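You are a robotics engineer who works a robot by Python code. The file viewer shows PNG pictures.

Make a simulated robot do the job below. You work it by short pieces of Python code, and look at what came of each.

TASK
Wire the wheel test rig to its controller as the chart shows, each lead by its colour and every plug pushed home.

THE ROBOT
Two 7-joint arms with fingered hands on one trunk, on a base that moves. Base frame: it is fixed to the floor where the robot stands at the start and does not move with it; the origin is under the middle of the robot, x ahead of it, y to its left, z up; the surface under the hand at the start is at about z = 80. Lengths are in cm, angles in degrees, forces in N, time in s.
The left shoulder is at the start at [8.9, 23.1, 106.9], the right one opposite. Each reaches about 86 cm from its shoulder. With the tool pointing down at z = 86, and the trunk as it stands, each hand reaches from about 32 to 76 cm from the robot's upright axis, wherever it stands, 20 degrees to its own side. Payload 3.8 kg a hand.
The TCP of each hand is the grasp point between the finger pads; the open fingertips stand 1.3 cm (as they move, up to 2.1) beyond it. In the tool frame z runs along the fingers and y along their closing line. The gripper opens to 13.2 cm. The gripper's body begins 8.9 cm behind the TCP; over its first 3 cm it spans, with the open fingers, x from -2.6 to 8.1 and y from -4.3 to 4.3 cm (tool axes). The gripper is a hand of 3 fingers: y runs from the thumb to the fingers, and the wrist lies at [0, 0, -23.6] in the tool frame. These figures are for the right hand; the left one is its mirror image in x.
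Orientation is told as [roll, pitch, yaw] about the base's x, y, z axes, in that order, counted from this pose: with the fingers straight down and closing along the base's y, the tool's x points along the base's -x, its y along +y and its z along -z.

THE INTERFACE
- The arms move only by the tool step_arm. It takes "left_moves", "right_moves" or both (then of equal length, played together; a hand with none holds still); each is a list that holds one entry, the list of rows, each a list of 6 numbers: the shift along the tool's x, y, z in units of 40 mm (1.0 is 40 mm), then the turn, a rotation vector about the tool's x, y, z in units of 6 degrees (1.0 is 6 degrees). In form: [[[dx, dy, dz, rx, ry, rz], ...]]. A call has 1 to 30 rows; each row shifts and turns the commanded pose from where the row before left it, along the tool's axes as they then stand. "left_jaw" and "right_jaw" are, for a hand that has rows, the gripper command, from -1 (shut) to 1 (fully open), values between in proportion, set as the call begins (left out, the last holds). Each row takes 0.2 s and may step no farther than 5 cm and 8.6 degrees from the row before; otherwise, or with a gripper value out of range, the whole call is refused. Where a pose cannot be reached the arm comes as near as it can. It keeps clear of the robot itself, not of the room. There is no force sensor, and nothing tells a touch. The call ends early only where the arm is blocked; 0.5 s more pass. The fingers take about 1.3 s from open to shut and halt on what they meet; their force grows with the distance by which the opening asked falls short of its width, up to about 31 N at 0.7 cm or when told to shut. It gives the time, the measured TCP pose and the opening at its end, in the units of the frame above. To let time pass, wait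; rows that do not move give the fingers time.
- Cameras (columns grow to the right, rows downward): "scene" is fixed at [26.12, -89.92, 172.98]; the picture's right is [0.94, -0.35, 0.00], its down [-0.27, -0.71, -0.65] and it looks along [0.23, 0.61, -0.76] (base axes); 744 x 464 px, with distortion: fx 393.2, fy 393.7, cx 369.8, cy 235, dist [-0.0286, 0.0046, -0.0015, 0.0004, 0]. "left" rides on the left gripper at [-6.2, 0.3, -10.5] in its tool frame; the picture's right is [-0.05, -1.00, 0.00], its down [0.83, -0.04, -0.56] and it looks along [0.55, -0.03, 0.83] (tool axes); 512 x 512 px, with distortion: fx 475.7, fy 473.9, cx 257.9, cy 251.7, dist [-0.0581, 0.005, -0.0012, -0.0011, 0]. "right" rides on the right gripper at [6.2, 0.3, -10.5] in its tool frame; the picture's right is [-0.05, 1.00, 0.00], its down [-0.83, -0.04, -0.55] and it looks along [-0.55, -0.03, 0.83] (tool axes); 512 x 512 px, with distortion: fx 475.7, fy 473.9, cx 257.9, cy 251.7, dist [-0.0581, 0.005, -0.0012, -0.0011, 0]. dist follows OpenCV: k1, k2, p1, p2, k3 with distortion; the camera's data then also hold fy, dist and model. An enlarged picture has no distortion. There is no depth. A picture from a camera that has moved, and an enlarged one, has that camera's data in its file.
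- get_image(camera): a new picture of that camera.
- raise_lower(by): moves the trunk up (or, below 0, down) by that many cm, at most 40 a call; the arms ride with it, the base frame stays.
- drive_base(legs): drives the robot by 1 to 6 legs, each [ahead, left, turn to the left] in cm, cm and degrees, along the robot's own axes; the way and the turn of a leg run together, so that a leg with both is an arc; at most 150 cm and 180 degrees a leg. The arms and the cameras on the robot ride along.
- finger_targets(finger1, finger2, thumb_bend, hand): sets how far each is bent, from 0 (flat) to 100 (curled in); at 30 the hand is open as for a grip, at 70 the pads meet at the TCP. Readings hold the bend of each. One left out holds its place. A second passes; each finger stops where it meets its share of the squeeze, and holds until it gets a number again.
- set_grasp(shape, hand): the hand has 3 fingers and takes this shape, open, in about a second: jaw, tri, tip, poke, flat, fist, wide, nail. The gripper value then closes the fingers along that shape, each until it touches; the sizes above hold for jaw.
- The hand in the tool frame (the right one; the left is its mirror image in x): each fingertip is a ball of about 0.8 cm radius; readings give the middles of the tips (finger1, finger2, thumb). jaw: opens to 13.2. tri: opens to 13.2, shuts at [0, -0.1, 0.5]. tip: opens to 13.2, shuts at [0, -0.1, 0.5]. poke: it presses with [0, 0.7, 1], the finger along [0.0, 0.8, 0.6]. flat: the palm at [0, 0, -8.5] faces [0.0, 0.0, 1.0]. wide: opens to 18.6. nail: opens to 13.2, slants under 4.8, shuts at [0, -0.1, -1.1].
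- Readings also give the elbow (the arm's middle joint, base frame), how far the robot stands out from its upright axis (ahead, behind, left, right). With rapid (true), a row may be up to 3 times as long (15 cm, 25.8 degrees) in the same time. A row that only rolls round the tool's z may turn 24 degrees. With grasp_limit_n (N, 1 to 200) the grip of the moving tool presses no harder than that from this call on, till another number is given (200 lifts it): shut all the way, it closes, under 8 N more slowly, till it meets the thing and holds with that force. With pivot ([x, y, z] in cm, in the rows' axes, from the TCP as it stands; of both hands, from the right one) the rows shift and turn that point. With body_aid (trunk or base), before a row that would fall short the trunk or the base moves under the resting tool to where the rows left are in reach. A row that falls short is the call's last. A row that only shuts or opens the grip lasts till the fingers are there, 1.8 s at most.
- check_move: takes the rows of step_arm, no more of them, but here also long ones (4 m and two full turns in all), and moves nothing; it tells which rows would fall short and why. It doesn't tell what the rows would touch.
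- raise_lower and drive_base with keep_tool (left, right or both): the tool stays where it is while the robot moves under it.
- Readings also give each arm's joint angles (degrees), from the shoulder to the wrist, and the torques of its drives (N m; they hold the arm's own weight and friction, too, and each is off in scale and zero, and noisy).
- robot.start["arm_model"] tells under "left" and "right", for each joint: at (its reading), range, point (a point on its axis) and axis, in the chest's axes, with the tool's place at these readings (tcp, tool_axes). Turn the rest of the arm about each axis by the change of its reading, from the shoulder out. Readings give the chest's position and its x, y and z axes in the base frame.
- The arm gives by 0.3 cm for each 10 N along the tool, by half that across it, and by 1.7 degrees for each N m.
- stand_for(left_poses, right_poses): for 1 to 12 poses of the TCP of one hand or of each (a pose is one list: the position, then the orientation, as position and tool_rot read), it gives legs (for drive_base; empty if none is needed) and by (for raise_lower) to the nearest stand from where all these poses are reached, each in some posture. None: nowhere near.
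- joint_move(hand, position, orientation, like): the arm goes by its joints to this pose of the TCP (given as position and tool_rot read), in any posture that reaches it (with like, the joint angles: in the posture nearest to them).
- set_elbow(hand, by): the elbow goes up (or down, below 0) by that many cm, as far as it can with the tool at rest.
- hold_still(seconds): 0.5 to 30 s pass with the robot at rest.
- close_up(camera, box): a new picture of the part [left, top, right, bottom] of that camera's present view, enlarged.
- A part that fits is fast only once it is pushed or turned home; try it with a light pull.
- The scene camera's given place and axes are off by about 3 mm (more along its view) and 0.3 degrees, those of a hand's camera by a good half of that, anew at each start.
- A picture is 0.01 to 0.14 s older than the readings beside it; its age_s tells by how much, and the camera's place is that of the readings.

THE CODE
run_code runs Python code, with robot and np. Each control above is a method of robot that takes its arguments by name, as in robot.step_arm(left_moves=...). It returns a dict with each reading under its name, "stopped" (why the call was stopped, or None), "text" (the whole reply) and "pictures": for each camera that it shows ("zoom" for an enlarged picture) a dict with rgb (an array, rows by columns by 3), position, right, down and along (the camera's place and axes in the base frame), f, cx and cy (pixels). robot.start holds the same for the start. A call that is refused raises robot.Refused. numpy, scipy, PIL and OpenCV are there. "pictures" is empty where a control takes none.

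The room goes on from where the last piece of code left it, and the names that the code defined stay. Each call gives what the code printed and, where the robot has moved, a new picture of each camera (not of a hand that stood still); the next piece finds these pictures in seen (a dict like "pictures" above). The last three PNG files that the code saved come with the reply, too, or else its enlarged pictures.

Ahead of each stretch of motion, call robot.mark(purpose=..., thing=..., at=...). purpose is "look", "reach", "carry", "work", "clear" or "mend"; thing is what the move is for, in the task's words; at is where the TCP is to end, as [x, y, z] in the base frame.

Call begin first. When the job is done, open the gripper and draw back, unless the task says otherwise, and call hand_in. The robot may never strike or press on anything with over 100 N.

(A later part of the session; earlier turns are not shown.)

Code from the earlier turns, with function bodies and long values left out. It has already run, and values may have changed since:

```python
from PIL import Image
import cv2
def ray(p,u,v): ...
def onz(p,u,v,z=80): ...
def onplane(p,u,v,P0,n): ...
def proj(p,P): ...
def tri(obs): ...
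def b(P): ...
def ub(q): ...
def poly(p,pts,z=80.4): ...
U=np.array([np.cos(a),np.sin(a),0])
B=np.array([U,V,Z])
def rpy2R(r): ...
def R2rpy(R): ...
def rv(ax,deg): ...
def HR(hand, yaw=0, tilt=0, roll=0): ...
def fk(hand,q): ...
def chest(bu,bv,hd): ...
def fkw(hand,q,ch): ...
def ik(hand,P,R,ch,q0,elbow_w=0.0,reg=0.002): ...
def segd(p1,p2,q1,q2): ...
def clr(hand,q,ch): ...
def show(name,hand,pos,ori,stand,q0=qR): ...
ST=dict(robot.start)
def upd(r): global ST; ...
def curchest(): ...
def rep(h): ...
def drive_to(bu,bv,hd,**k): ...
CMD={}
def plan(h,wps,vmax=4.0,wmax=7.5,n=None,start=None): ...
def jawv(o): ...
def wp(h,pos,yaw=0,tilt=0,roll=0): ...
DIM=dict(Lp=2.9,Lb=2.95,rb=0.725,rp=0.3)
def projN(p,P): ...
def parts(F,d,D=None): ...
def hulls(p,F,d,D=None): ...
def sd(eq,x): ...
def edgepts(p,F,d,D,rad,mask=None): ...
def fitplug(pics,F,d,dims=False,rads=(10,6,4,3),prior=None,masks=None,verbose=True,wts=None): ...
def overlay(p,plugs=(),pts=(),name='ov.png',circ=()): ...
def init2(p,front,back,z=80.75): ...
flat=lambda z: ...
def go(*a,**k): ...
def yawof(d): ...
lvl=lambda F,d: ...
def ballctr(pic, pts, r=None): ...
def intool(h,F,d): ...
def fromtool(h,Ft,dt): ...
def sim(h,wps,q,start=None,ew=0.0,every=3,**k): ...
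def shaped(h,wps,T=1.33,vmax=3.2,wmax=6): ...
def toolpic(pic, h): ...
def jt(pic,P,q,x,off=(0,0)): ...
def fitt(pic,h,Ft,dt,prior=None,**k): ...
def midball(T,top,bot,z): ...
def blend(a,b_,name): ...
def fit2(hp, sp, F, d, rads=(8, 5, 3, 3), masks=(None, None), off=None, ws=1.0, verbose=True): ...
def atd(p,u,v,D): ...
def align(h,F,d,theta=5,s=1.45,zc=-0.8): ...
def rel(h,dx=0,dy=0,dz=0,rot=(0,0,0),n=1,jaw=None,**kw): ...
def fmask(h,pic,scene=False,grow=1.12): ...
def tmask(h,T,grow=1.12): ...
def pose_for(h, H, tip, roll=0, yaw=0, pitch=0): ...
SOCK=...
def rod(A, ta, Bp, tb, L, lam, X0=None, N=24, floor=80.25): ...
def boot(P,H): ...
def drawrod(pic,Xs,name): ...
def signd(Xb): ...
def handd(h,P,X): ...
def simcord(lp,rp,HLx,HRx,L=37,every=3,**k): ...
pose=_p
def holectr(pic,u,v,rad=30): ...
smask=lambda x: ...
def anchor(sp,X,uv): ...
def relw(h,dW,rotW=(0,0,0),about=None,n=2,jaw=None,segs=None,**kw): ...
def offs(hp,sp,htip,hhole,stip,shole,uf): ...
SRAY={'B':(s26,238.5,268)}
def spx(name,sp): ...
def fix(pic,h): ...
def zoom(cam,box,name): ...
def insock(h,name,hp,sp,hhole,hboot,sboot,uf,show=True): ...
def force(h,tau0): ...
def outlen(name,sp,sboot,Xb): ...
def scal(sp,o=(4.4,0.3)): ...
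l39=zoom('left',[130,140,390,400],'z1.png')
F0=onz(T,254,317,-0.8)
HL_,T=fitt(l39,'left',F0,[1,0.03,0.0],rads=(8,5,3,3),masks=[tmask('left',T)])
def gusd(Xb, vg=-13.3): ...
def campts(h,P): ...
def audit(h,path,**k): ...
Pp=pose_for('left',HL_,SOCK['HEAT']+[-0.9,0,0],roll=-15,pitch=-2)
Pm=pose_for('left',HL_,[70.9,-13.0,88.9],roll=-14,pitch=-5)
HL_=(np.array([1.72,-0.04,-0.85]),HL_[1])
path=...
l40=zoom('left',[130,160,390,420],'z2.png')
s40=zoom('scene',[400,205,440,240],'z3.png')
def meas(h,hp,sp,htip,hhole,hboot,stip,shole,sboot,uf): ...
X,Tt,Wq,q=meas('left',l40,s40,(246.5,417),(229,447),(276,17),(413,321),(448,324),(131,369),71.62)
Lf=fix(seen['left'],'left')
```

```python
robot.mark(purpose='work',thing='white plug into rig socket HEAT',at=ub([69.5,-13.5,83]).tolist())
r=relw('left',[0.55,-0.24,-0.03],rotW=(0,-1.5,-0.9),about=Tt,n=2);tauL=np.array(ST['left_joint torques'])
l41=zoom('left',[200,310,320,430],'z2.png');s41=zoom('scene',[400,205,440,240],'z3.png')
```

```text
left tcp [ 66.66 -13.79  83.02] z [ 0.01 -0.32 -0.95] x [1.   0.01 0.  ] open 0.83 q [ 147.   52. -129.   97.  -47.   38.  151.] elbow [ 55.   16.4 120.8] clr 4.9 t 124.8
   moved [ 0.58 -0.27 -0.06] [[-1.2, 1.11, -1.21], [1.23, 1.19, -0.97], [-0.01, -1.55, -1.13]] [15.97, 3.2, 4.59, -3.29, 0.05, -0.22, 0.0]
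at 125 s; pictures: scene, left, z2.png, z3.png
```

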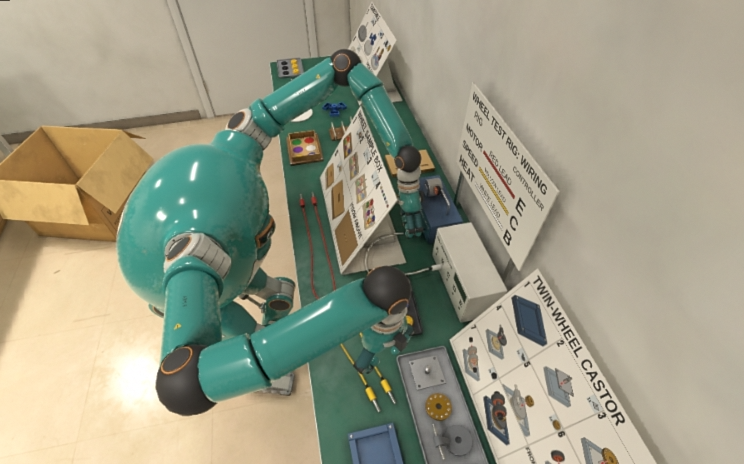

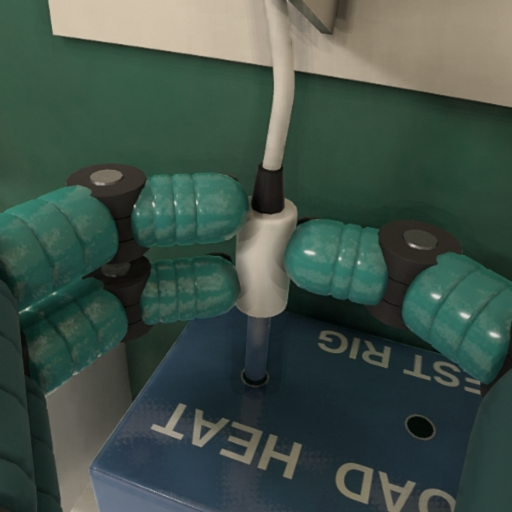

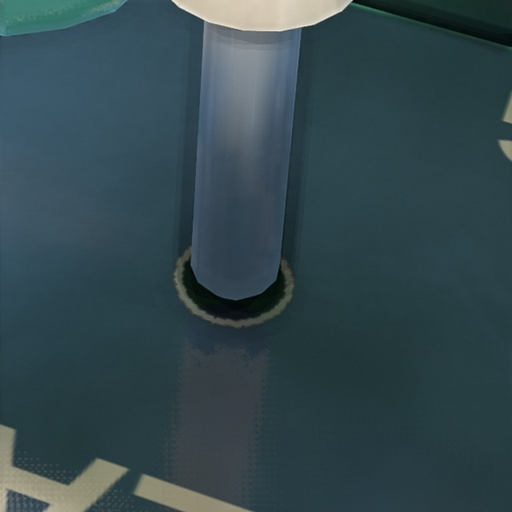

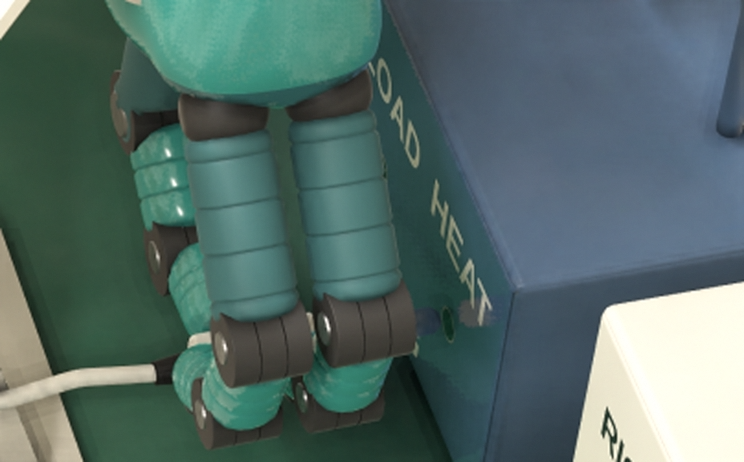

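```python
X,Tt,q=offs(l41,s41,(236,272),(235,283),(438,321),(448,324),71.62)
dd=b(X-Tt)
r=relw('left',[1.55,dd[1]*0.7,dd[2]*0.7],segs=[[0.15,dd[1]*0.7,dd[2]*0.7]],rotW=(0,-1.0,0),about=Tt,n=5);print(force('left',tauL))
l42=zoom('left',[130,140,390,400],'z2.png');s42=zoom('scene',[400,205,440,240],'z3.png')
```

```text
scene off mrad [3.29 0.44]
hole [ 71.62 -13.39  83.82] hole-tip [ 0.25 -0.04 -0.12] [0.01, 0.01]
left tcp [ 68.01 -13.85  82.73] z [ 0.02 -0.33 -0.95] x [1.   0.01 0.02] open 0.82 q [ 145.   52. -128.   94.  -47.   39.  149.] elbow [ 55.1  16.  120.4] clr 5.3 t 126.1
   moved [ 1.36 -0.06 -0.29] [[-1.21, 1.1, -1.06], [1.15, 1.16, -0.99], [-0.01, -1.55, -1.13]] [16.33, 5.39, 4.16, -4.58, -0.49, -0.74, -0.05]
[4.1 0.7 0.7]
at 126 s; pictures: scene, left, z2.png, z3.png
```

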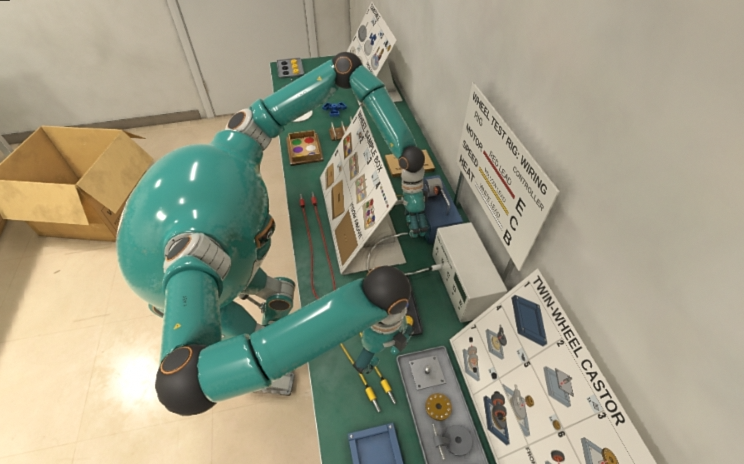

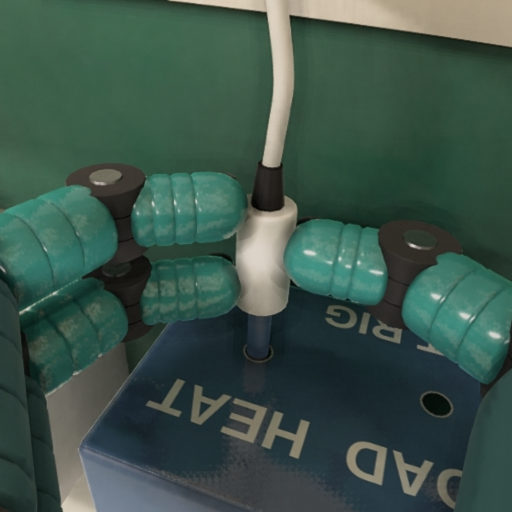

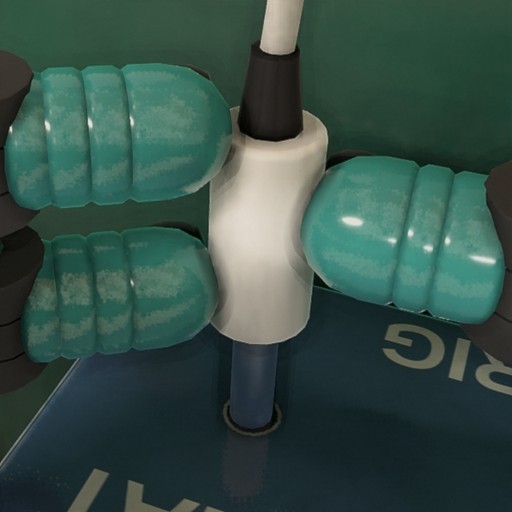

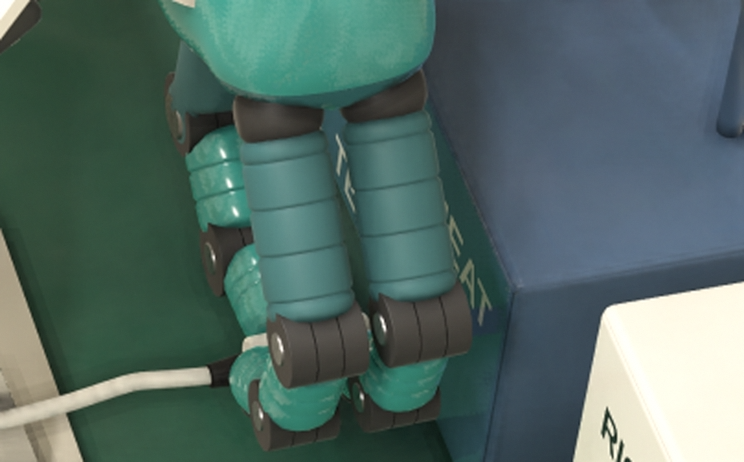

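```python
X,Wq,q=insock('left','HEAT',l42,s42,(251.5,416),(275,52),(210,376),71.62,show=False)
r=rel('left',jaw=jawv(2.1))
p,R=pose('left');r=relw('left',b(-0.72*R[:,0]+0.3*R[:,2]),n=2);tauL=np.array(ST['left_joint torques'])
l43=zoom('left',[130,140,390,400],'z2.png');s43=zoom('scene',[400,205,440,240],'z3.png')
```

```text
scene off mrad [ 3.57 -0.38]
hole [ 71.62 -13.33  83.62] [0.03, 0.03] out 1.86 yaw 0.8 pitch 1.6 tool (array([ 1.76, -0.19, -0.92]), array([ 1.  , -0.  , -0.01])) hole-tcp [3.61 0.52 0.89]
left tcp [ 68.31 -13.76  82.78] z [ 0.02 -0.33 -0.95] x [1.   0.01 0.02] open 1.98 q [ 145.   52. -128.   93.  -47.   39.  149.] elbow [ 55.4  16.1 120.6] clr 5.5 t 127.3
left tcp [ 67.66 -13.92  82.54] z [ 0.02 -0.33 -0.95] x [1.   0.01 0.02] open 2.05 q [ 146.   51. -129.   95.  -47.   37.  150.] elbow [ 54.8  16.  120.6] clr 5.0 t 128.2
   moved [-0.65 -0.16 -0.24] [[-1.18, 1.81, -1.07], [1.26, 1.88, -1.0], [0.01, -2.01, -1.21]] [16.23, 4.38, 4.47, -2.88, -0.01, -0.2, 0.0]
at 128 s; pictures: scene, left, z2.png, z3.png
```

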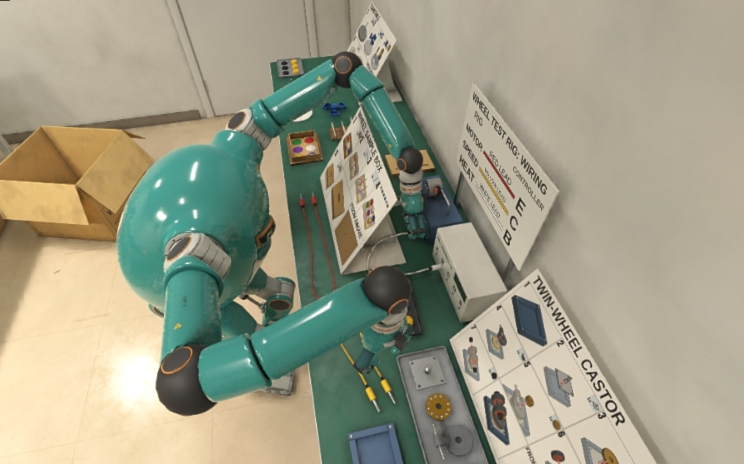

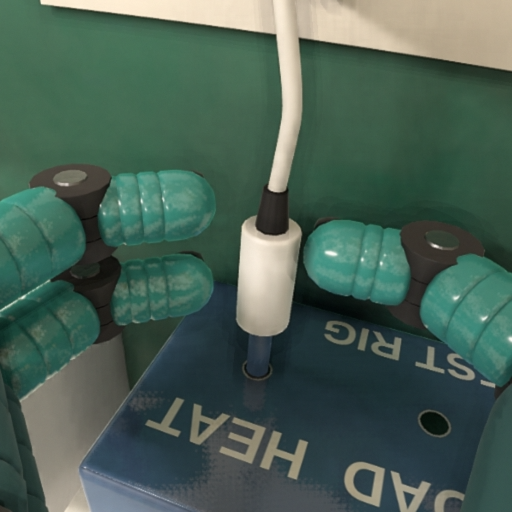

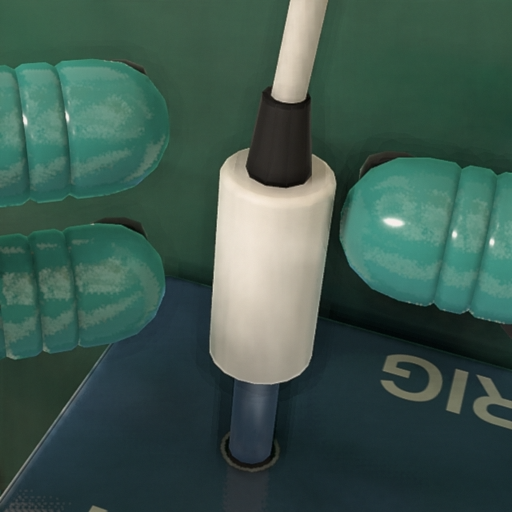

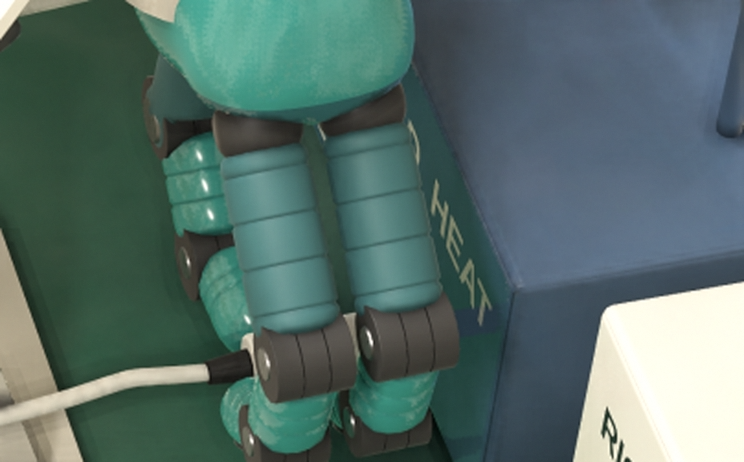

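```python
X,Wq,q=insock('left','HEAT',l43,s43,(250,451),(286,97),(208,373),71.62)
p,R=pose('left');Pb_,e=tri([(l43,410,227),(q,241,305)]);print('thumb',R.T@(Pb_-p),e,'hole in tool',R.T@(X-p))
```

```text
scene off mrad [ 3.14 -0.32]
hole [ 71.62 -13.45  83.76] [0.04, 0.04] out 1.85 yaw -0.3 pitch 1.8 tool (array([ 2.13, -0.08, -1.22]), array([ 1.  ,  0.02, -0.01])) hole-tcp [3.96 0.48 1.22]
thumb [-0.45 -1.62 -1.87] [0.01, 0.01] hole in tool [ 3.98 -0.05 -1.23]
at 128 s; pictures: z1.png, z2.png
```

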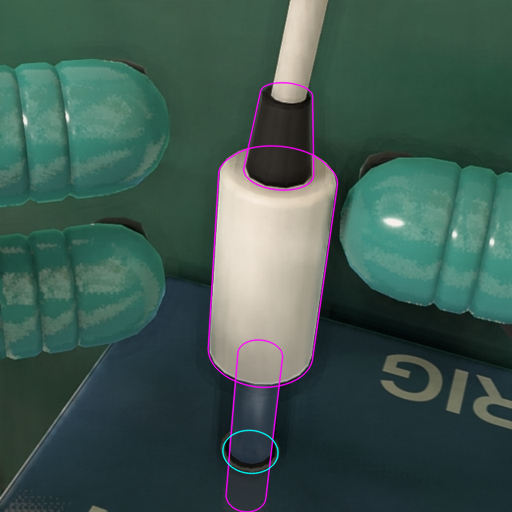

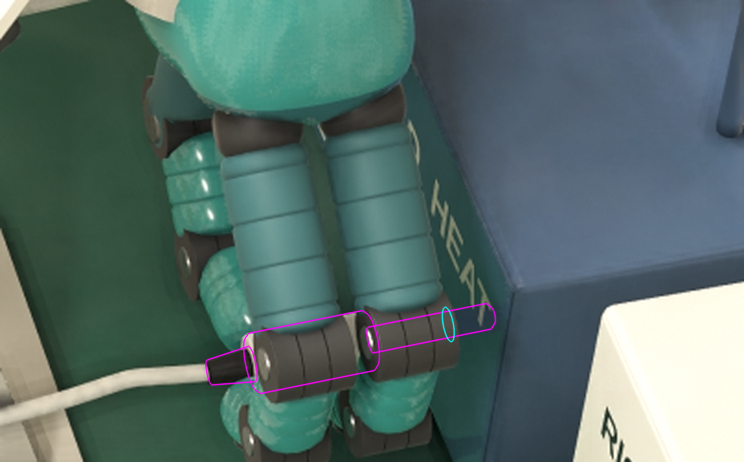

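```python
p,R=pose('left');r=relw('left',b(-0.13*R[:,1]),n=1)
r=rel('left',jaw=-1,grasp_limit_n=20,n=4);print(ST['left_fingertips'],force('left',tauL))
r=relw('left',[2.1,0,0.05],n=6);print(force('left',tauL))
l44=zoom('left',[130,140,390,400],'z2.png');s44=zoom('scene',[400,205,440,240],'z3.png')
```

```text
left tcp [ 67.56 -13.78  82.51] z [ 0.02 -0.33 -0.95] x [1.   0.01 0.02] open 2.05 q [ 146.   52. -129.   95.  -47.   37.  150.] elbow [ 55.2  16.2 120.7] clr 5.0 t 128.7
   moved [-0.1   0.15 -0.03] [[-1.18, 1.81, -1.07], [1.26, 1.88, -1.0], [0.01, -2.01, -1.21]] [16.27, 4.32, 4.59, -2.75, 0.0, -0.27, -0.05]
left tcp [ 67.54 -13.8   82.51] z [ 0.02 -0.33 -0.95] x [1.   0.01 0.02] open 0.73 q [ 146.   52. -129.   95.  -47.   37.  150.] elbow [ 55.2  16.2 120.7] clr 4.9 t 130.4
[[-1.21, 0.77, -1.15], [1.18, 1.13, -1.11], [0.06, -1.56, -1.15]] [ 0.7 -0.4 -1. ]
left tcp [ 69.33 -13.79  82.69] z [ 0.02 -0.32 -0.95] x [1.   0.01 0.02] open 0.49 q [ 143.   51. -127.   90.  -46.   40.  147.] elbow [ 55.3  15.9 120. ] clr 5.8 t 131.9
   moved [1.78 0.01 0.18] [[-1.16, 0.69, -1.08], [1.18, 1.13, -1.11], [0.04, -1.37, -1.21]] [17.12, 6.97, 3.28, -7.72, -1.16, -1.33, 0.01]
[ 9.6  0.4 -0. ]
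at 132 s; pictures: scene, left, z2.png, z3.png
```

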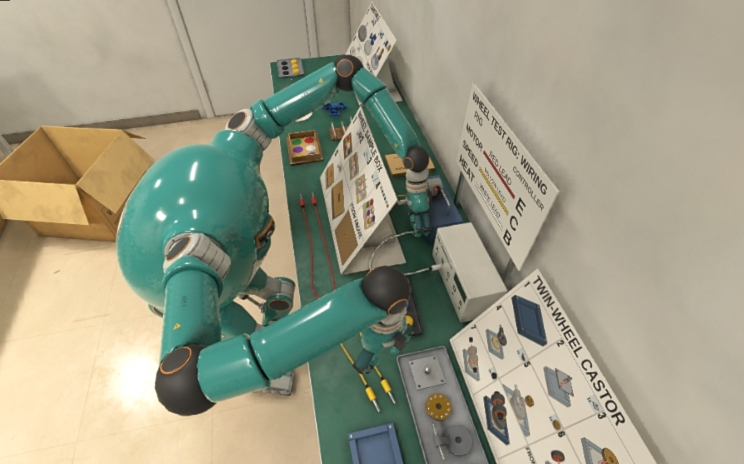

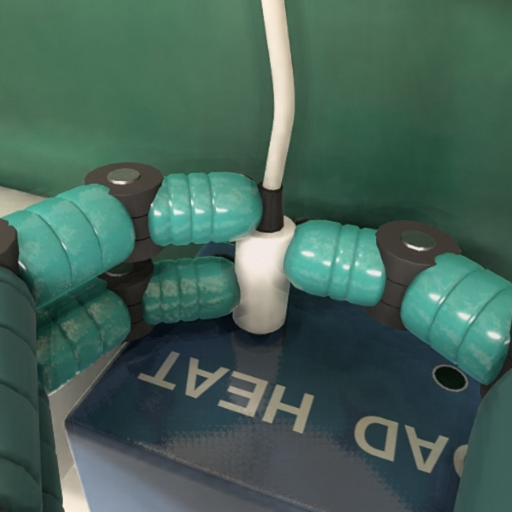

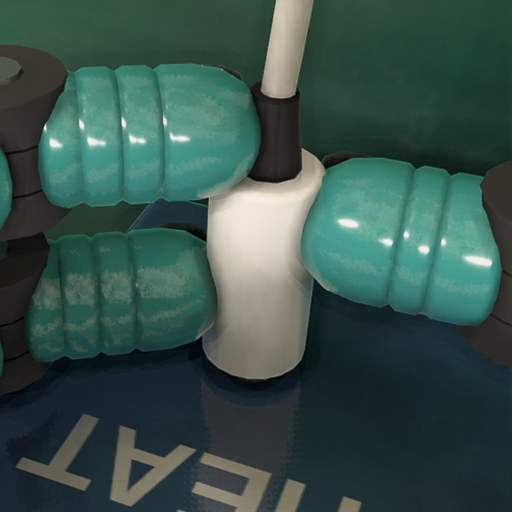

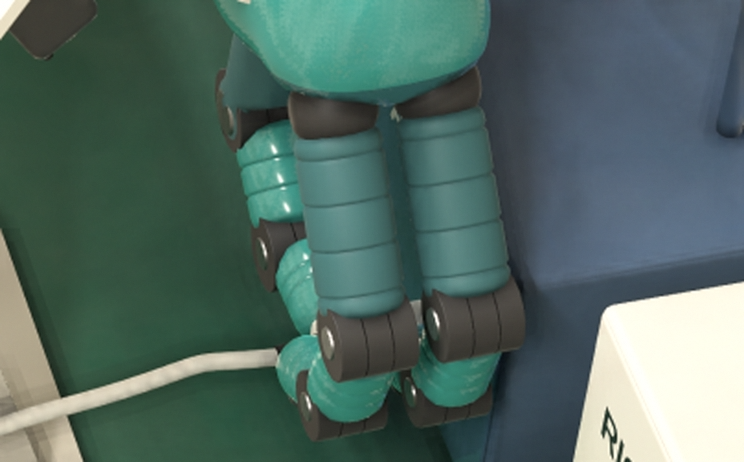

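```python
XH=[71.62,-13.38,83.74]
outlen('HEAT',s43,(208,373),XH);outlen('HEAT',s44,(277,355),XH)
r=relw('left',[0.55,0,0.0],n=3);print(force('left',tauL))
l45=zoom('left',[130,140,390,400],'z2.png');s45=zoom('scene',[400,205,440,240],'z3.png')
```

```text
HEAT out 1.93 side res 0.10
HEAT out 0.26 side res 0.02
left tcp [ 69.57 -13.91  82.53] z [ 0.02 -0.32 -0.95] x [1.   0.   0.02] open 0.49 q [ 143.   51. -127.   90.  -46.   41.  146.] elbow [ 55.3  16.  119.4] clr 5.8 t 132.8
   moved [ 0.25 -0.12 -0.16] [[-1.16, 0.69, -1.08], [1.18, 1.13, -1.11], [0.04, -1.37, -1.21]] [17.18, 7.12, 3.29, -9.31, -1.48, -1.59, -0.02]
[12.   0.2 -0.3]
at 133 s; pictures: scene, left, z2.png, z3.png
```

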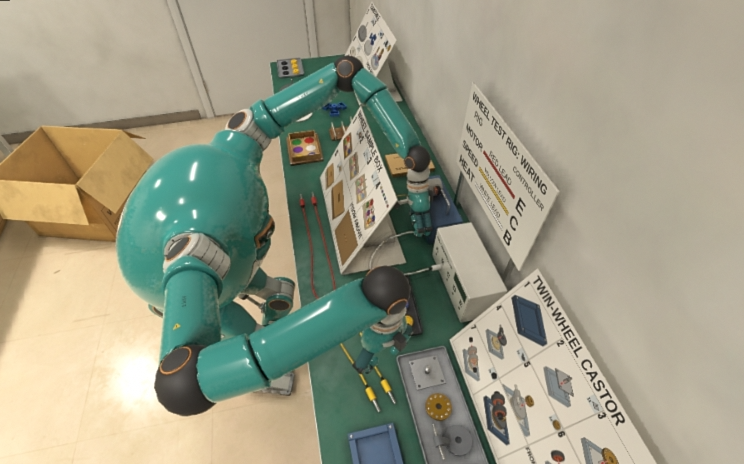

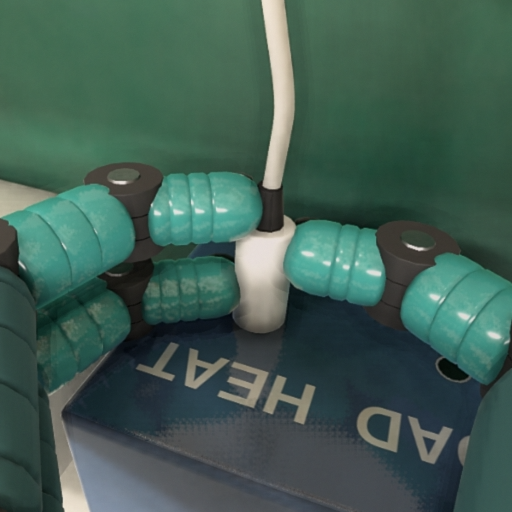

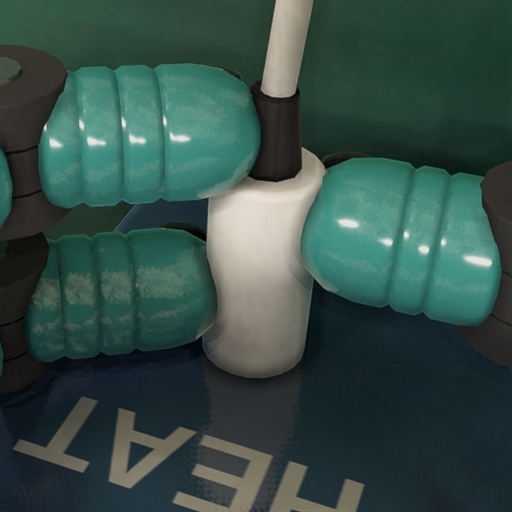

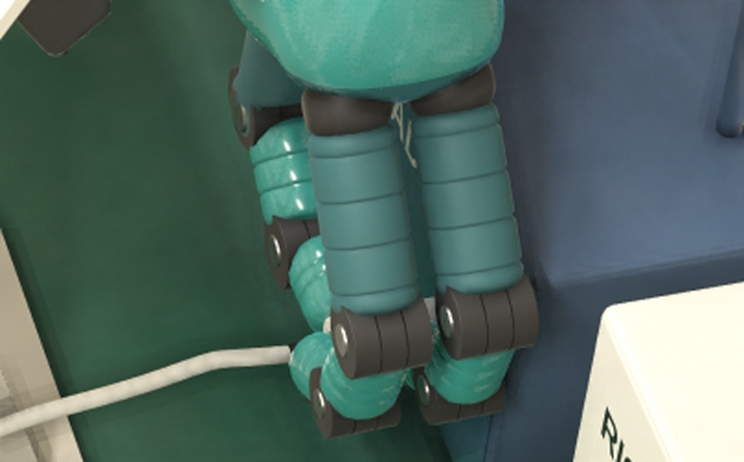

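```python
outlen('HEAT',s45,(290,353),XH)
r=relw('left',[0.35,0,0.0],n=2);print(force('left',tauL))
l46=zoom('left',[130,140,390,400],'z0.png');s46=zoom('scene',[400,205,440,240],'z1.png')
f=force('left',tauL)[0]
r=relw('left',[-(f+2.5)/20,0,0.0],n=3);print(force('left',tauL))
l47=zoom('left',[130,140,390,400],'z2.png');s47=zoom('scene',[400,205,440,240],'z3.png')
```

```text
HEAT out -0.05 side res 0.01
left tcp [ 69.61 -13.91  82.54] z [ 0.01 -0.32 -0.95] x [1.   0.   0.01] open 0.49 q [ 143.   51. -127.   89.  -45.   41.  145.] elbow [ 55.6  16.  119.3] clr 5.9 t 133.4
   moved [ 0.04 -0.    0.01] [[-1.16, 0.69, -1.08], [1.18, 1.13, -1.11], [0.04, -1.37, -1.21]] [18.02, 9.03, 2.67, -12.64, -2.36, -2.62, 0.0]
[19.2 -0.1 -0.4]
left tcp [ 69.62 -13.7   82.67] z [ 0.02 -0.33 -0.95] x [1.   0.01 0.02] open 0.47 q [ 144.   51. -127.   91.  -46.   40.  147.] elbow [ 55.4  16.  119.5] clr 5.9 t 134.3
   moved [0.   0.21 0.13] [[-1.16, 0.69, -1.08], [1.25, 1.09, -1.0], [0.04, -1.37, -1.21]] [15.42, 5.09, 4.03, -3.27, -0.05, 0.25, -0.01]
[-0.3  2.1  0.4]
at 134 s; pictures: scene, z1.png, z2.png, z3.png
```

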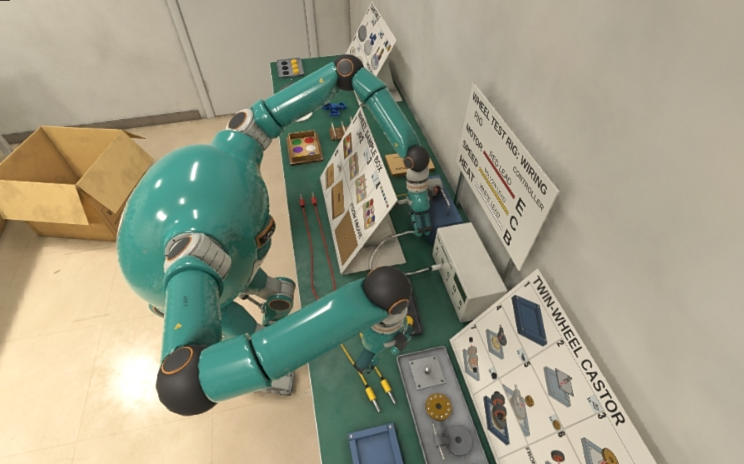

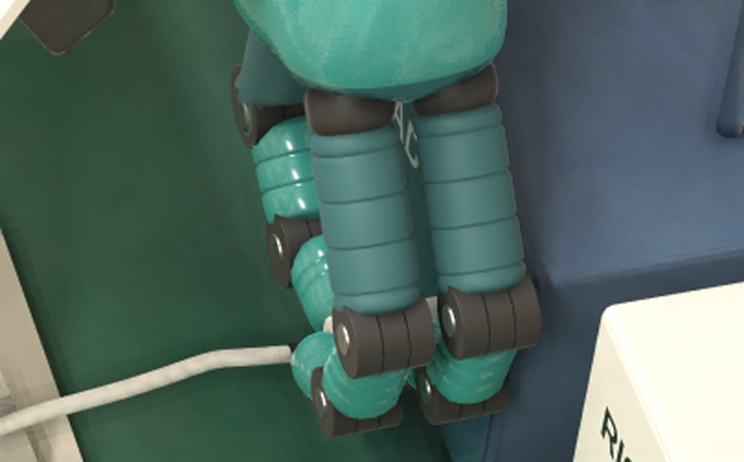

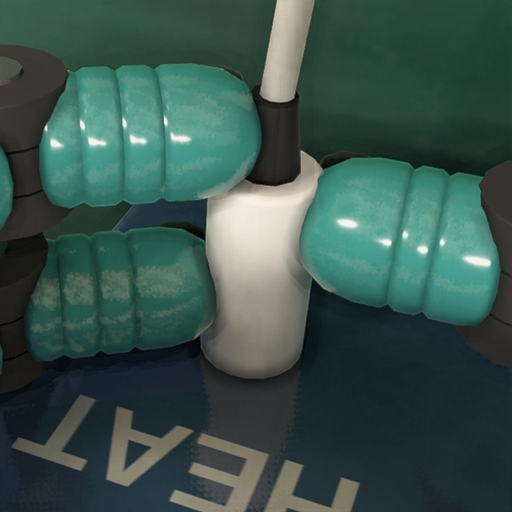

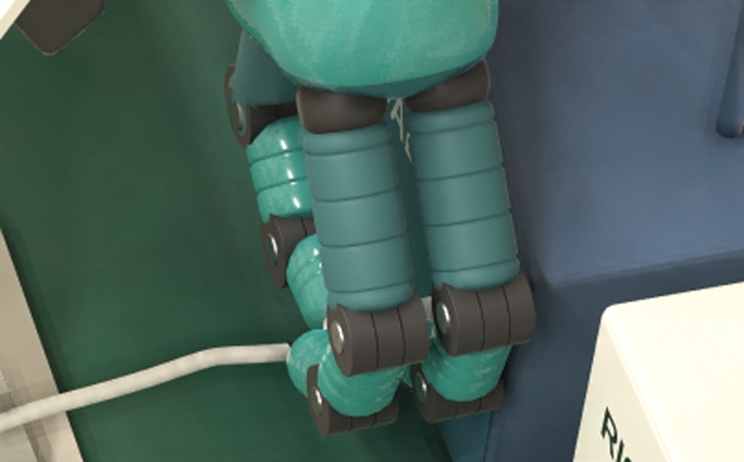

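```python
r=relw('left',[-0.16,-0.05,0.0],n=1);print(force('left',tauL))
l48=zoom('left',[130,140,390,400],'z2.png');s48=zoom('scene',[400,205,440,240],'z0.png');blend(s46,s48,'z3.png')
```

```text
left tcp [ 69.6  -13.7   82.66] z [ 0.02 -0.33 -0.94] x [1.   0.01 0.02] open 0.47 q [ 144.   51. -127.   91.  -46.   40.  147.] elbow [ 55.5  16.  119.7] clr 5.9 t 134.8
   moved [-0.02 -0.   -0.01] [[-1.16, 0.69, -1.08], [1.25, 1.09, -1.0], [0.04, -1.37, -1.21]] [15.26, 3.66, 3.65, -0.77, 0.31, 0.54, 0.08]
[-3.6  1.3 -1.1]
at 135 s; pictures: scene, z2.png, z0.png, z3.png
```

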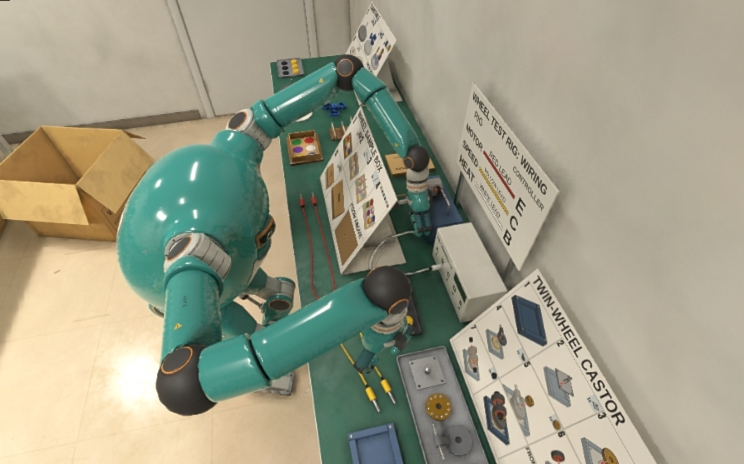

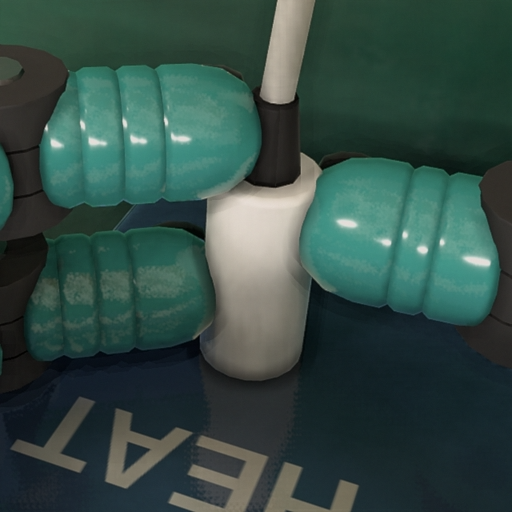

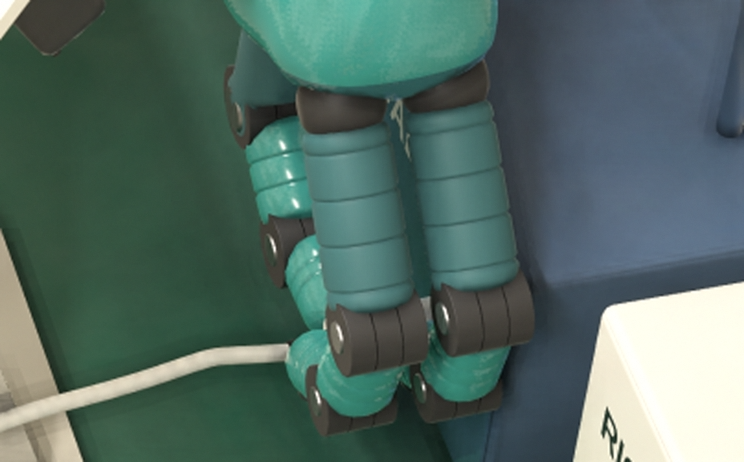

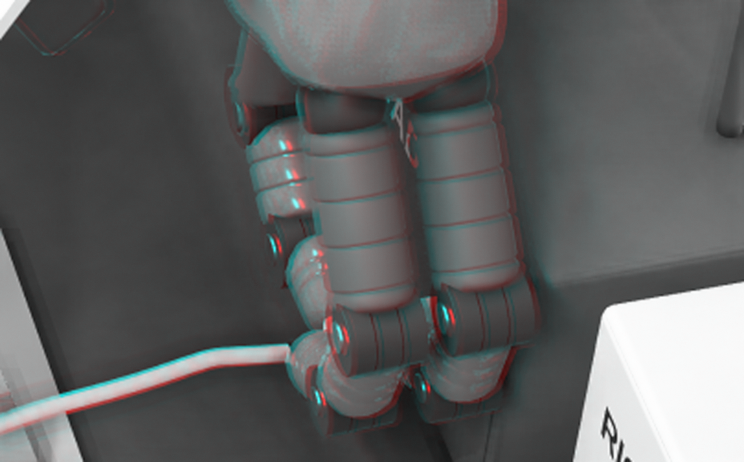

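```python
robot.mark(purpose='clear',thing='white plug in HEAT',at=ub([58,32,118]).tolist())
p,R=pose('left');r=relw('left',[0.1,0,0],n=1,jaw=jawv(2.3));r=rel('left',n=1)
path=[wp('left',[69.2,-12.9,85.8],0,0,-17),wp('left',[70.2,-11,91],0,-1,-10),wp('left',[72,-6,101],-5,2,-2),wp('left',[69,10,114],-20,18,0),wp('left',[58,32,117],-35,25,0)]
audit('left',path,vmax=3.5,wmax=7)
_=go(left=path,check=True,vmax=3.5,wmax=7)
```

```text
left tcp [ 69.45 -13.72  82.44] z [ 0.02 -0.32 -0.95] x [1.   0.01 0.02] open 1.51 q [ 143.   51. -127.   91.  -46.   40.  147.] elbow [ 55.5  16.  119.7] clr 5.8 t 135.5
   moved [-0.15 -0.02 -0.22] [[-1.22, 1.57, -1.11], [1.18, 1.56, -1.12], [0.02, -1.75, -1.25]] [16.2, 3.5, 4.88, -3.67, 0.11, -0.21, -0.01]
left tcp [ 69.37 -13.86  82.39] z [ 0.02 -0.33 -0.95] x [1.   0.01 0.02] open 2.33 q [ 143.   51. -127.   91.  -46.   40.  147.] elbow [ 55.5  16.  119.7] clr 5.8 t 136.1
0 [ 69.3 -13.5  83.6] e0.0 [ 145.   52. -127.   91.  -45.   42.  147.] clr 6.4 cam-sign 5.8 cam-gus 3.0
1 [ 69.2 -12.8  86. ] e0.0 [ 147.   53. -127.   90.  -44.   47.  146.] clr 8.0 cam-sign 4.5 cam-gus 3.9
2 [ 69.8 -11.7  89.2] e0.0 [ 150.   52. -127.   86.  -43.   56.  145.] clr 10.2 cam-sign 3.4 cam-gus 5.4
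3 [ 70.5 -10.4  92.4] e0.0 [ 153.   52. -127.   82.  -42.   63.  143.] clr 10.8 cam-sign 2.5 cam-gus 7.1
4 [71.3 -9.  95.6] e0.0 [ 155.   52. -127.   79.  -42.   69.  141.] clr 11.4 cam-sign 3.3 cam-gus 8.9
5 [71.9 -7.5 98.6] e0.0 [ 158.   52. -127.   76.  -43.   75.  138.] clr 12.0 cam-sign 5.5 cam-gus 10.5
6 [ 72.   -5.7 101.4] e0.0 [ 161.   53. -127.   76.  -44.   79.  136.] clr 12.0 cam-sign 7.0 cam-gus 11.8
7 [ 71.7  -3.6 104. ] e0.0 [ 165.   57. -128.   79.  -46.   79.  134.] clr 11.6 cam-sign 8.5 cam-gus 13.3
8 [ 71.2  -1.2 106.7] e0.0 [ 169.   62. -128.   82.  -48.   81.  131.] clr 11.4 cam-sign 10.3 cam-gus 14.0
9 [ 70.8   1.5 109.2] e0.0 [ 170.   68. -123.   85.  -54.   85.  130.] clr 11.3 cam-sign 12.1 cam-gus 11.7
10 [ 70.2   4.4 111.4] e0.0 [ 170.   74. -117.   87.  -59.   89.  129.] clr 11.6 cam-sign 13.7 cam-gus 9.7
11 [ 69.6   7.4 113. ] e0.0 [ 170.   80. -112.   90.  -63.   93.  126.] clr 11.9 cam-sign 14.9 cam-gus 8.2
12 [ 68.9  10.3 114.1] e0.0 [ 170.   86. -108.   93.  -66.   95.  123.] clr 12.0 cam-sign 15.5 cam-gus 6.8
13 [ 68.1  13.2 114.7] e0.0 [ 170.   91. -105.   94.  -68.   98.  119.] clr 11.8 cam-sign 16.0 cam-gus 7.0
14 [ 67.   16.1 115.4] e0.0 [ 170.   96. -101.   96.  -69.  102.  115.] clr 11.6 cam-sign 16.6 cam-gus 8.5
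15 [ 65.6  19.1 115.9] e0.0 [170. 101. -98.  97. -69. 105. 111.] clr 11.2 cam-sign 17.3 cam-gus 10.8
16 [ 64.   22.2 116.4] e0.0 [170. 106. -94.  97. -70. 109. 107.] clr 10.9 cam-sign 18.5 cam-gus 13.4
17 [ 62.2  25.3 116.7] e0.0 [170. 110. -91.  98. -70. 113. 102.] clr 11.2 cam-sign 20.3 cam-gus 16.3
18 [ 60.3  28.4 116.9] e0.0 [146. 115. -64.  97. -67. 115.  96.] clr 12.6 cam-sign 22.7 cam-gus 19.5
19 [ 58.7  30.9 117. ] e0.0 [135. 119. -54.  96. -65. 115.  91.] clr 14.1 cam-sign 24.7 cam-gus 22.2
20 [ 58.  32. 117.] e0.0 [132. 121. -52.  95. -64. 115.  88.] clr 15.0 cam-sign 25.8 cam-gus 23.4
21 rows
every row is in reach
left fingertips at the last pose, as now bent (base frame): [[59.2, 24.2, 117.7], [60.8, 22.7, 118.7], [62.8, 26.5, 118.3]]
at 136 s; pictures: scene, left
```

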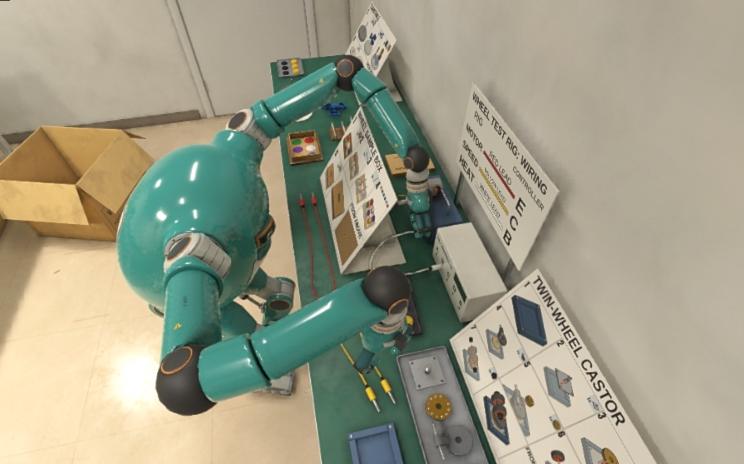

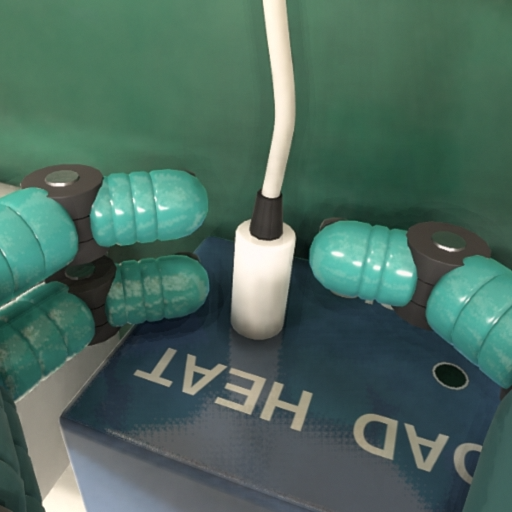

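```python
qR0=np.array([150,60,-135,95,-45,50,130.])
for st in [(11,0,10),(11,5,10),(11,3,20),(10,8,20),(11,8,0)]:
    ch=chest(*st);print(st)
    for nm,w in [('Yf',wp('right',[48.3,-55,81.3],-77)),('Rn',wp('right',[36.8,9.4,81.3],90)),('SPEED',wp('right',[66.4,-3.4,84.4],0,-1)),('MOTOR',wp('right',[66.4,1.5,84.4],0,-1)),('C',wp('right',[66,-31.8,84.3],0,3)),('E',wp('right',[69.3,-40.9,84.3],0,3))]:
        q,e=ik('right',*w,ch,qR0,0.01 if nm in('SPEED','MOTOR') else 0,0.002);pts=fkw('right',q,ch)[2]
        print('  ',nm,'e%.2f'%e,q.round(),b(pts[3]).round(),'clr %.1f'%clr('right',q,ch),'wrist in chest',(ch[1].T@(pts[5]-ch[0])).round())
```

```text
(11, 0, 10)
   Yf e0.00 [ 119.  139. -109.  108.  -81.   74.  168.] [ 19. -53. 112.] clr 35.7 wrist in chest [ 20. -61.  11.]
   Rn e0.00 [ 161.   23. -113.  126.  -67.   41.  125.] [ 46.  -9. 127.] clr 20.6 wrist in chest [20.  5. 11.]
   SPEED e0.00 [ 159.   41. -147.   94.  -34.   49.  137.] [ 50. -20. 126.] clr 6.3 wrist in chest [ 42. -13.  27.]
   MOTOR e0.00 [ 159.   33. -147.   88.  -26.   49.  136.] [ 49. -15. 126.] clr 6.2 wrist in chest [43. -8. 27.]
   C e0.00 [ 162.   94. -147.  105.  -73.   64.  127.] [ 41. -46. 119.] clr 11.7 wrist in chest [ 36. -41.  23.]
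   E e0.00 [ 157.   97. -147.   89.  -68.   66.  108.] [ 40. -47. 117.] clr 21.2 wrist in chest [ 37. -50.  24.]
(11, 5, 10)
   Yf e0.00 [ 117.  137. -110.   97.  -77.   74.  158.] [ 20. -48. 113.] clr 35.7 wrist in chest [ 19. -66.  11.]
   Rn e0.00 [ 161.   30. -115.  136.  -74.   39.  130.] [ 47.  -7. 127.] clr 20.4 wrist in chest [19. -0. 11.]
   SPEED e0.00 [ 159.   50. -147.   99.  -41.   49.  138.] [ 50. -20. 126.] clr 6.3 wrist in chest [ 41. -18.  27.]
   MOTOR e0.00 [ 159.   42. -147.   94.  -34.   49.  137.] [ 50. -15. 126.] clr 6.3 wrist in chest [ 42. -13.  27.]
   C e0.00 [ 160.  101. -144.  101.  -76.   69.  120.] [ 39. -43. 116.] clr 11.7 wrist in chest [ 35. -46.  23.]
   E e0.00 [ 156.   99. -147.   82.  -67.   68.  100.] [ 39. -43. 116.] clr 20.5 wrist in chest [ 37. -55.  24.]
(11, 3, 20)
   Yf e0.00 [  90.  147. -107.  101.  -60.   57.  149.] [ 25. -45. 120.] clr 35.6 wrist in chest [  9. -67.   5.]
   Rn e0.00 [ 162.   34. -118.  140.  -77.   38.  140.] [ 49.  -5. 128.] clr 19.5 wrist in chest [19. -3. 11.]
   SPEED e0.00 [ 160.   66. -147.  108.  -55.   53.  150.] [ 53. -24. 125.] clr 6.5 wrist in chest [ 38. -25.  25.]
   MOTOR e0.00 [ 160.   56. -147.  103.  -47.   50.  150.] [ 53. -18. 126.] clr 6.6 wrist in chest [ 40. -20.  26.]
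   C e0.00 [ 142.  122. -119.  110.  -84.   80.  124.] [ 39. -46. 111.] clr 11.7 wrist in chest [ 28. -51.  19.]
   E e0.00 [ 140.  121. -120.   91.  -81.   79.  105.] [ 39. -46. 111.] clr 20.9 wrist in chest [ 28. -61.  19.]
(10, 8, 20)
   Yf e0.00 [ 104.  145. -113.   87.  -65.   66.  143.] [ 24. -41. 116.] clr 35.1 wrist in chest [  9. -72.   5.]
   Rn e1.51 [ 170.   34. -131.  144.  -73.   28.  131.] [ 46.  -1. 131.] clr 20.7 wrist in chest [20. -7. 11.]
   SPEED e0.00 [ 160.   76. -147.  108.  -61.   57.  147.] [ 51. -24. 123.] clr 6.1 wrist in chest [ 38. -30.  25.]
   MOTOR e0.00 [ 160.   66. -147.  105.  -54.   53.  148.] [ 52. -18. 125.] clr 6.4 wrist in chest [ 39. -26.  25.]
   C e0.00 [ 139.  124. -117.  102.  -83.   80.  114.] [ 37. -41. 111.] clr 11.7 wrist in chest [ 28. -56.  19.]
   E e0.00 [ 139.  120. -122.   80.  -78.   79.   95.] [ 38. -40. 112.] clr 19.7 wrist in chest [ 28. -66.  19.]
(11, 8, 0)
   Yf e0.00 [ 135.  121. -123.   88.  -78.   76.  157.] [ 20. -47. 111.] clr 35.7 wrist in chest [ 28. -63.  16.]
   Rn e0.00 [ 160.   28. -113.  134.  -73.   41.  121.] [ 45.  -9. 127.] clr 21.2 wrist in chest [18.  1. 10.]
   SPEED e0.00 [ 158.   38. -147.   89.  -30.   50.  125.] [ 46. -16. 125.] clr 5.9 wrist in chest [ 43. -11.  28.]
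   MOTOR e0.00 [ 158.   30. -147.   85.  -24.   51.  126.] [ 46. -12. 125.] clr 5.8 wrist in chest [43. -6. 28.]
   C e0.00 [ 154.   80. -147.   91.  -59.   59.  109.] [ 38. -38. 121.] clr 11.7 wrist in chest [ 41. -40.  27.]
   E e0.00 [ 143.   80. -141.   69.  -52.   64.   89.] [ 40. -38. 118.] clr 19.4 wrist in chest [ 44. -49.  28.]
at 136 s; pictures: none, as the robot has not moved
```

```python
r=go(left=path,vmax=3.5,wmax=7)
robot.mark(purpose='reach',thing='yellow lead plug',at=ub([48.3,-55,81.3]).tolist())
r=drive_to(11,5,10,keep_tool='right');rep('right');rep('left')
r=upd(robot.set_grasp(shape='jaw',hand='right'))
s49=zoom('scene',[350,190,470,290],'z3.png')
```

```text
left tcp [ 58.24  32.19 117.12] z [ 0.35 -0.24 -0.91] x [ 0.74 -0.52  0.42] open 2.38 q [133. 121. -52.  94. -64. 116.  88.] elbow [ 33.4  45.  114.8] clr 15.2 t 140.7
   err [0.24 0.19 0.12] [-0.   0.  -0.1]
time_s: 144.8
left_position: [44.95, 53.72, 117.11]
left_tool_rot: [0.0, 24.9, 162.8]
left_opening: 2.38
left_shape: nail
left_bend: [68.0, 68.0, 53.0]
left_fingertips: [[-1.17, 1.94, -1.12], [1.14, 1
base [10.7   4.83  0.  ] 9.8
right tcp [ 46.73 -55.09  98.97] z [ 0. -0. -1.] x [-0.49  0.87 -0.  ] open 2.66 q [139. 138. -88.  91. -86. 115. 142.] elbow [ 20.7 -48.1 109.7] clr 36.3 t 144.8
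left tcp [ 37.97  58.86 117.11] z [ 0.41 -0.07 -0.91] x [ 0.89 -0.16  0.42] open 2.38 q [133. 121. -53.  95. -64. 115.  87.] elbow [  9.5  60.  115. ] clr 44.5 t 144.8
at 146 s; pictures: scene, right, left, z3.png
```

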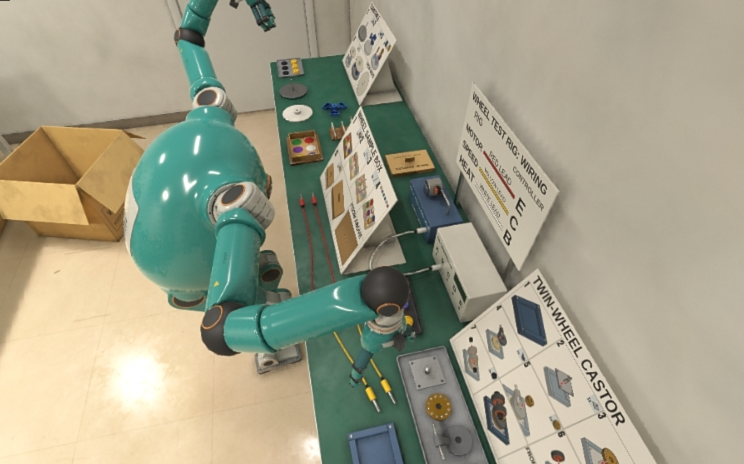

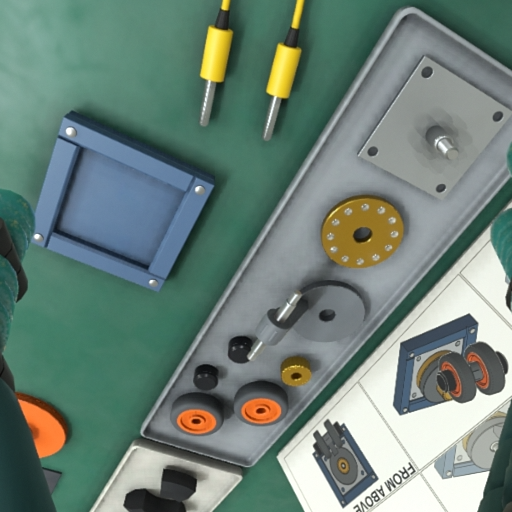

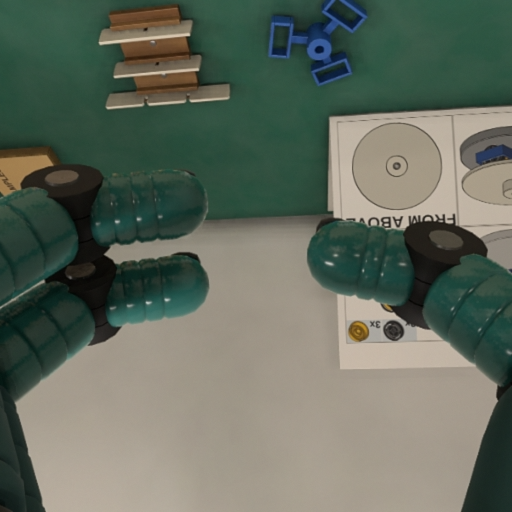

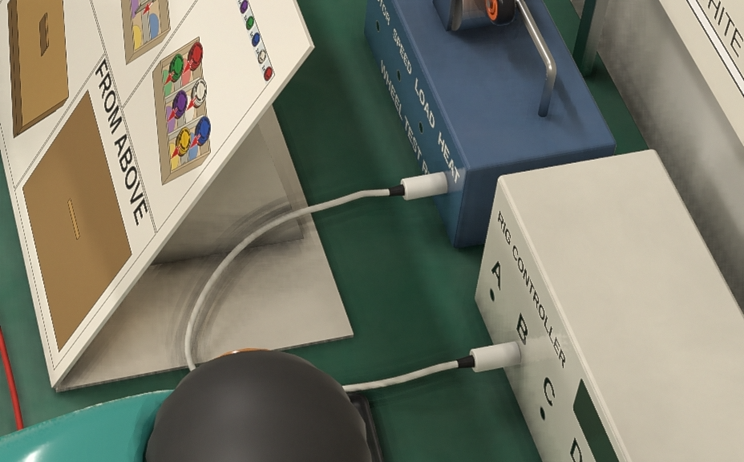

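```python
r50=zoom('right',[180,10,320,150],'z1.png');Rf=fix(seen['right'],'right')
def findplug(zp,full,front,back,z=80.72):
    F,d=init2(full,front,back,z);W=fitplug([zp],F,d,prior=flat(z),rads=(10,6,4,3));fitplug([zp],*W,prior=lvl,rads=(3,3));return W
Yf=findplug(r50,Rf,(278,94),(290,49));Yn=findplug(r50,Rf,(212,78),(220,32));overlay(r50,[Yf,Yn],name='z1.png')
g=b(Yf[0]-1.45*Yf[1]);yw=yawof(Yf[1])
path=[wp('right',[g[0],g[1]+0.5,90],yw+3),wp('right',[g[0],g[1],84.2],yw)]
t=robot.check_move(right_moves=[plan('right',path,2.5,5,start=pose('right'))[0]])['text'];print(t)
if 'every row is in reach' in t:
    r=go(right=path,rj=2.3,vmax=2.0,wmax=5);print(ST['right_fingertips'])
    r51=zoom('right',[130,100,390,360],'z2.png')
```

```text
F [ 48.53 -56.05  80.72] d [0.236, -0.972, -0.0] yaw -76.4 pitch -0.0 med 0.94 n 119 
F [ 48.49 -56.    80.94] d [0.234, -0.972, -0.001] yaw -76.5 pitch -0.1 med 0.66 n 117 
F [ 44.59 -56.98  80.72] d [0.227, -0.974, 0.001] yaw -76.9 pitch 0.0 med 0.80 n 114 
F [ 44.58 -56.9   81.04] d [0.226, -0.974, -0.002] yaw -76.9 pitch -0.1 med 0.54 n 116 
every row is in reach
right fingertips at the last pose, as now bent (base frame): [[48.2, -58.2, 83.6], [48.5, -60.6, 83.6], [33.9, -61.1, 83.7]]
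right tcp [ 48.37 -54.63  84.16] z [-0.  0. -1.] x [-0.24  0.97  0.  ] open 2.35 q [ 121.  138. -107.   98.  -79.   80.  158.] elbow [ 19.6 -48.  112.5] clr 35.3 t 148.8
   err [ 0.19  0.01 -0.04] [0.17 0.14 0.06]
[[1.18, 1.9, 0.5], [-1.19, 1.9, 0.47], [0.01, -2.05, 0.43]]
at 149 s; pictures: scene, right, z1.png, z2.png
```

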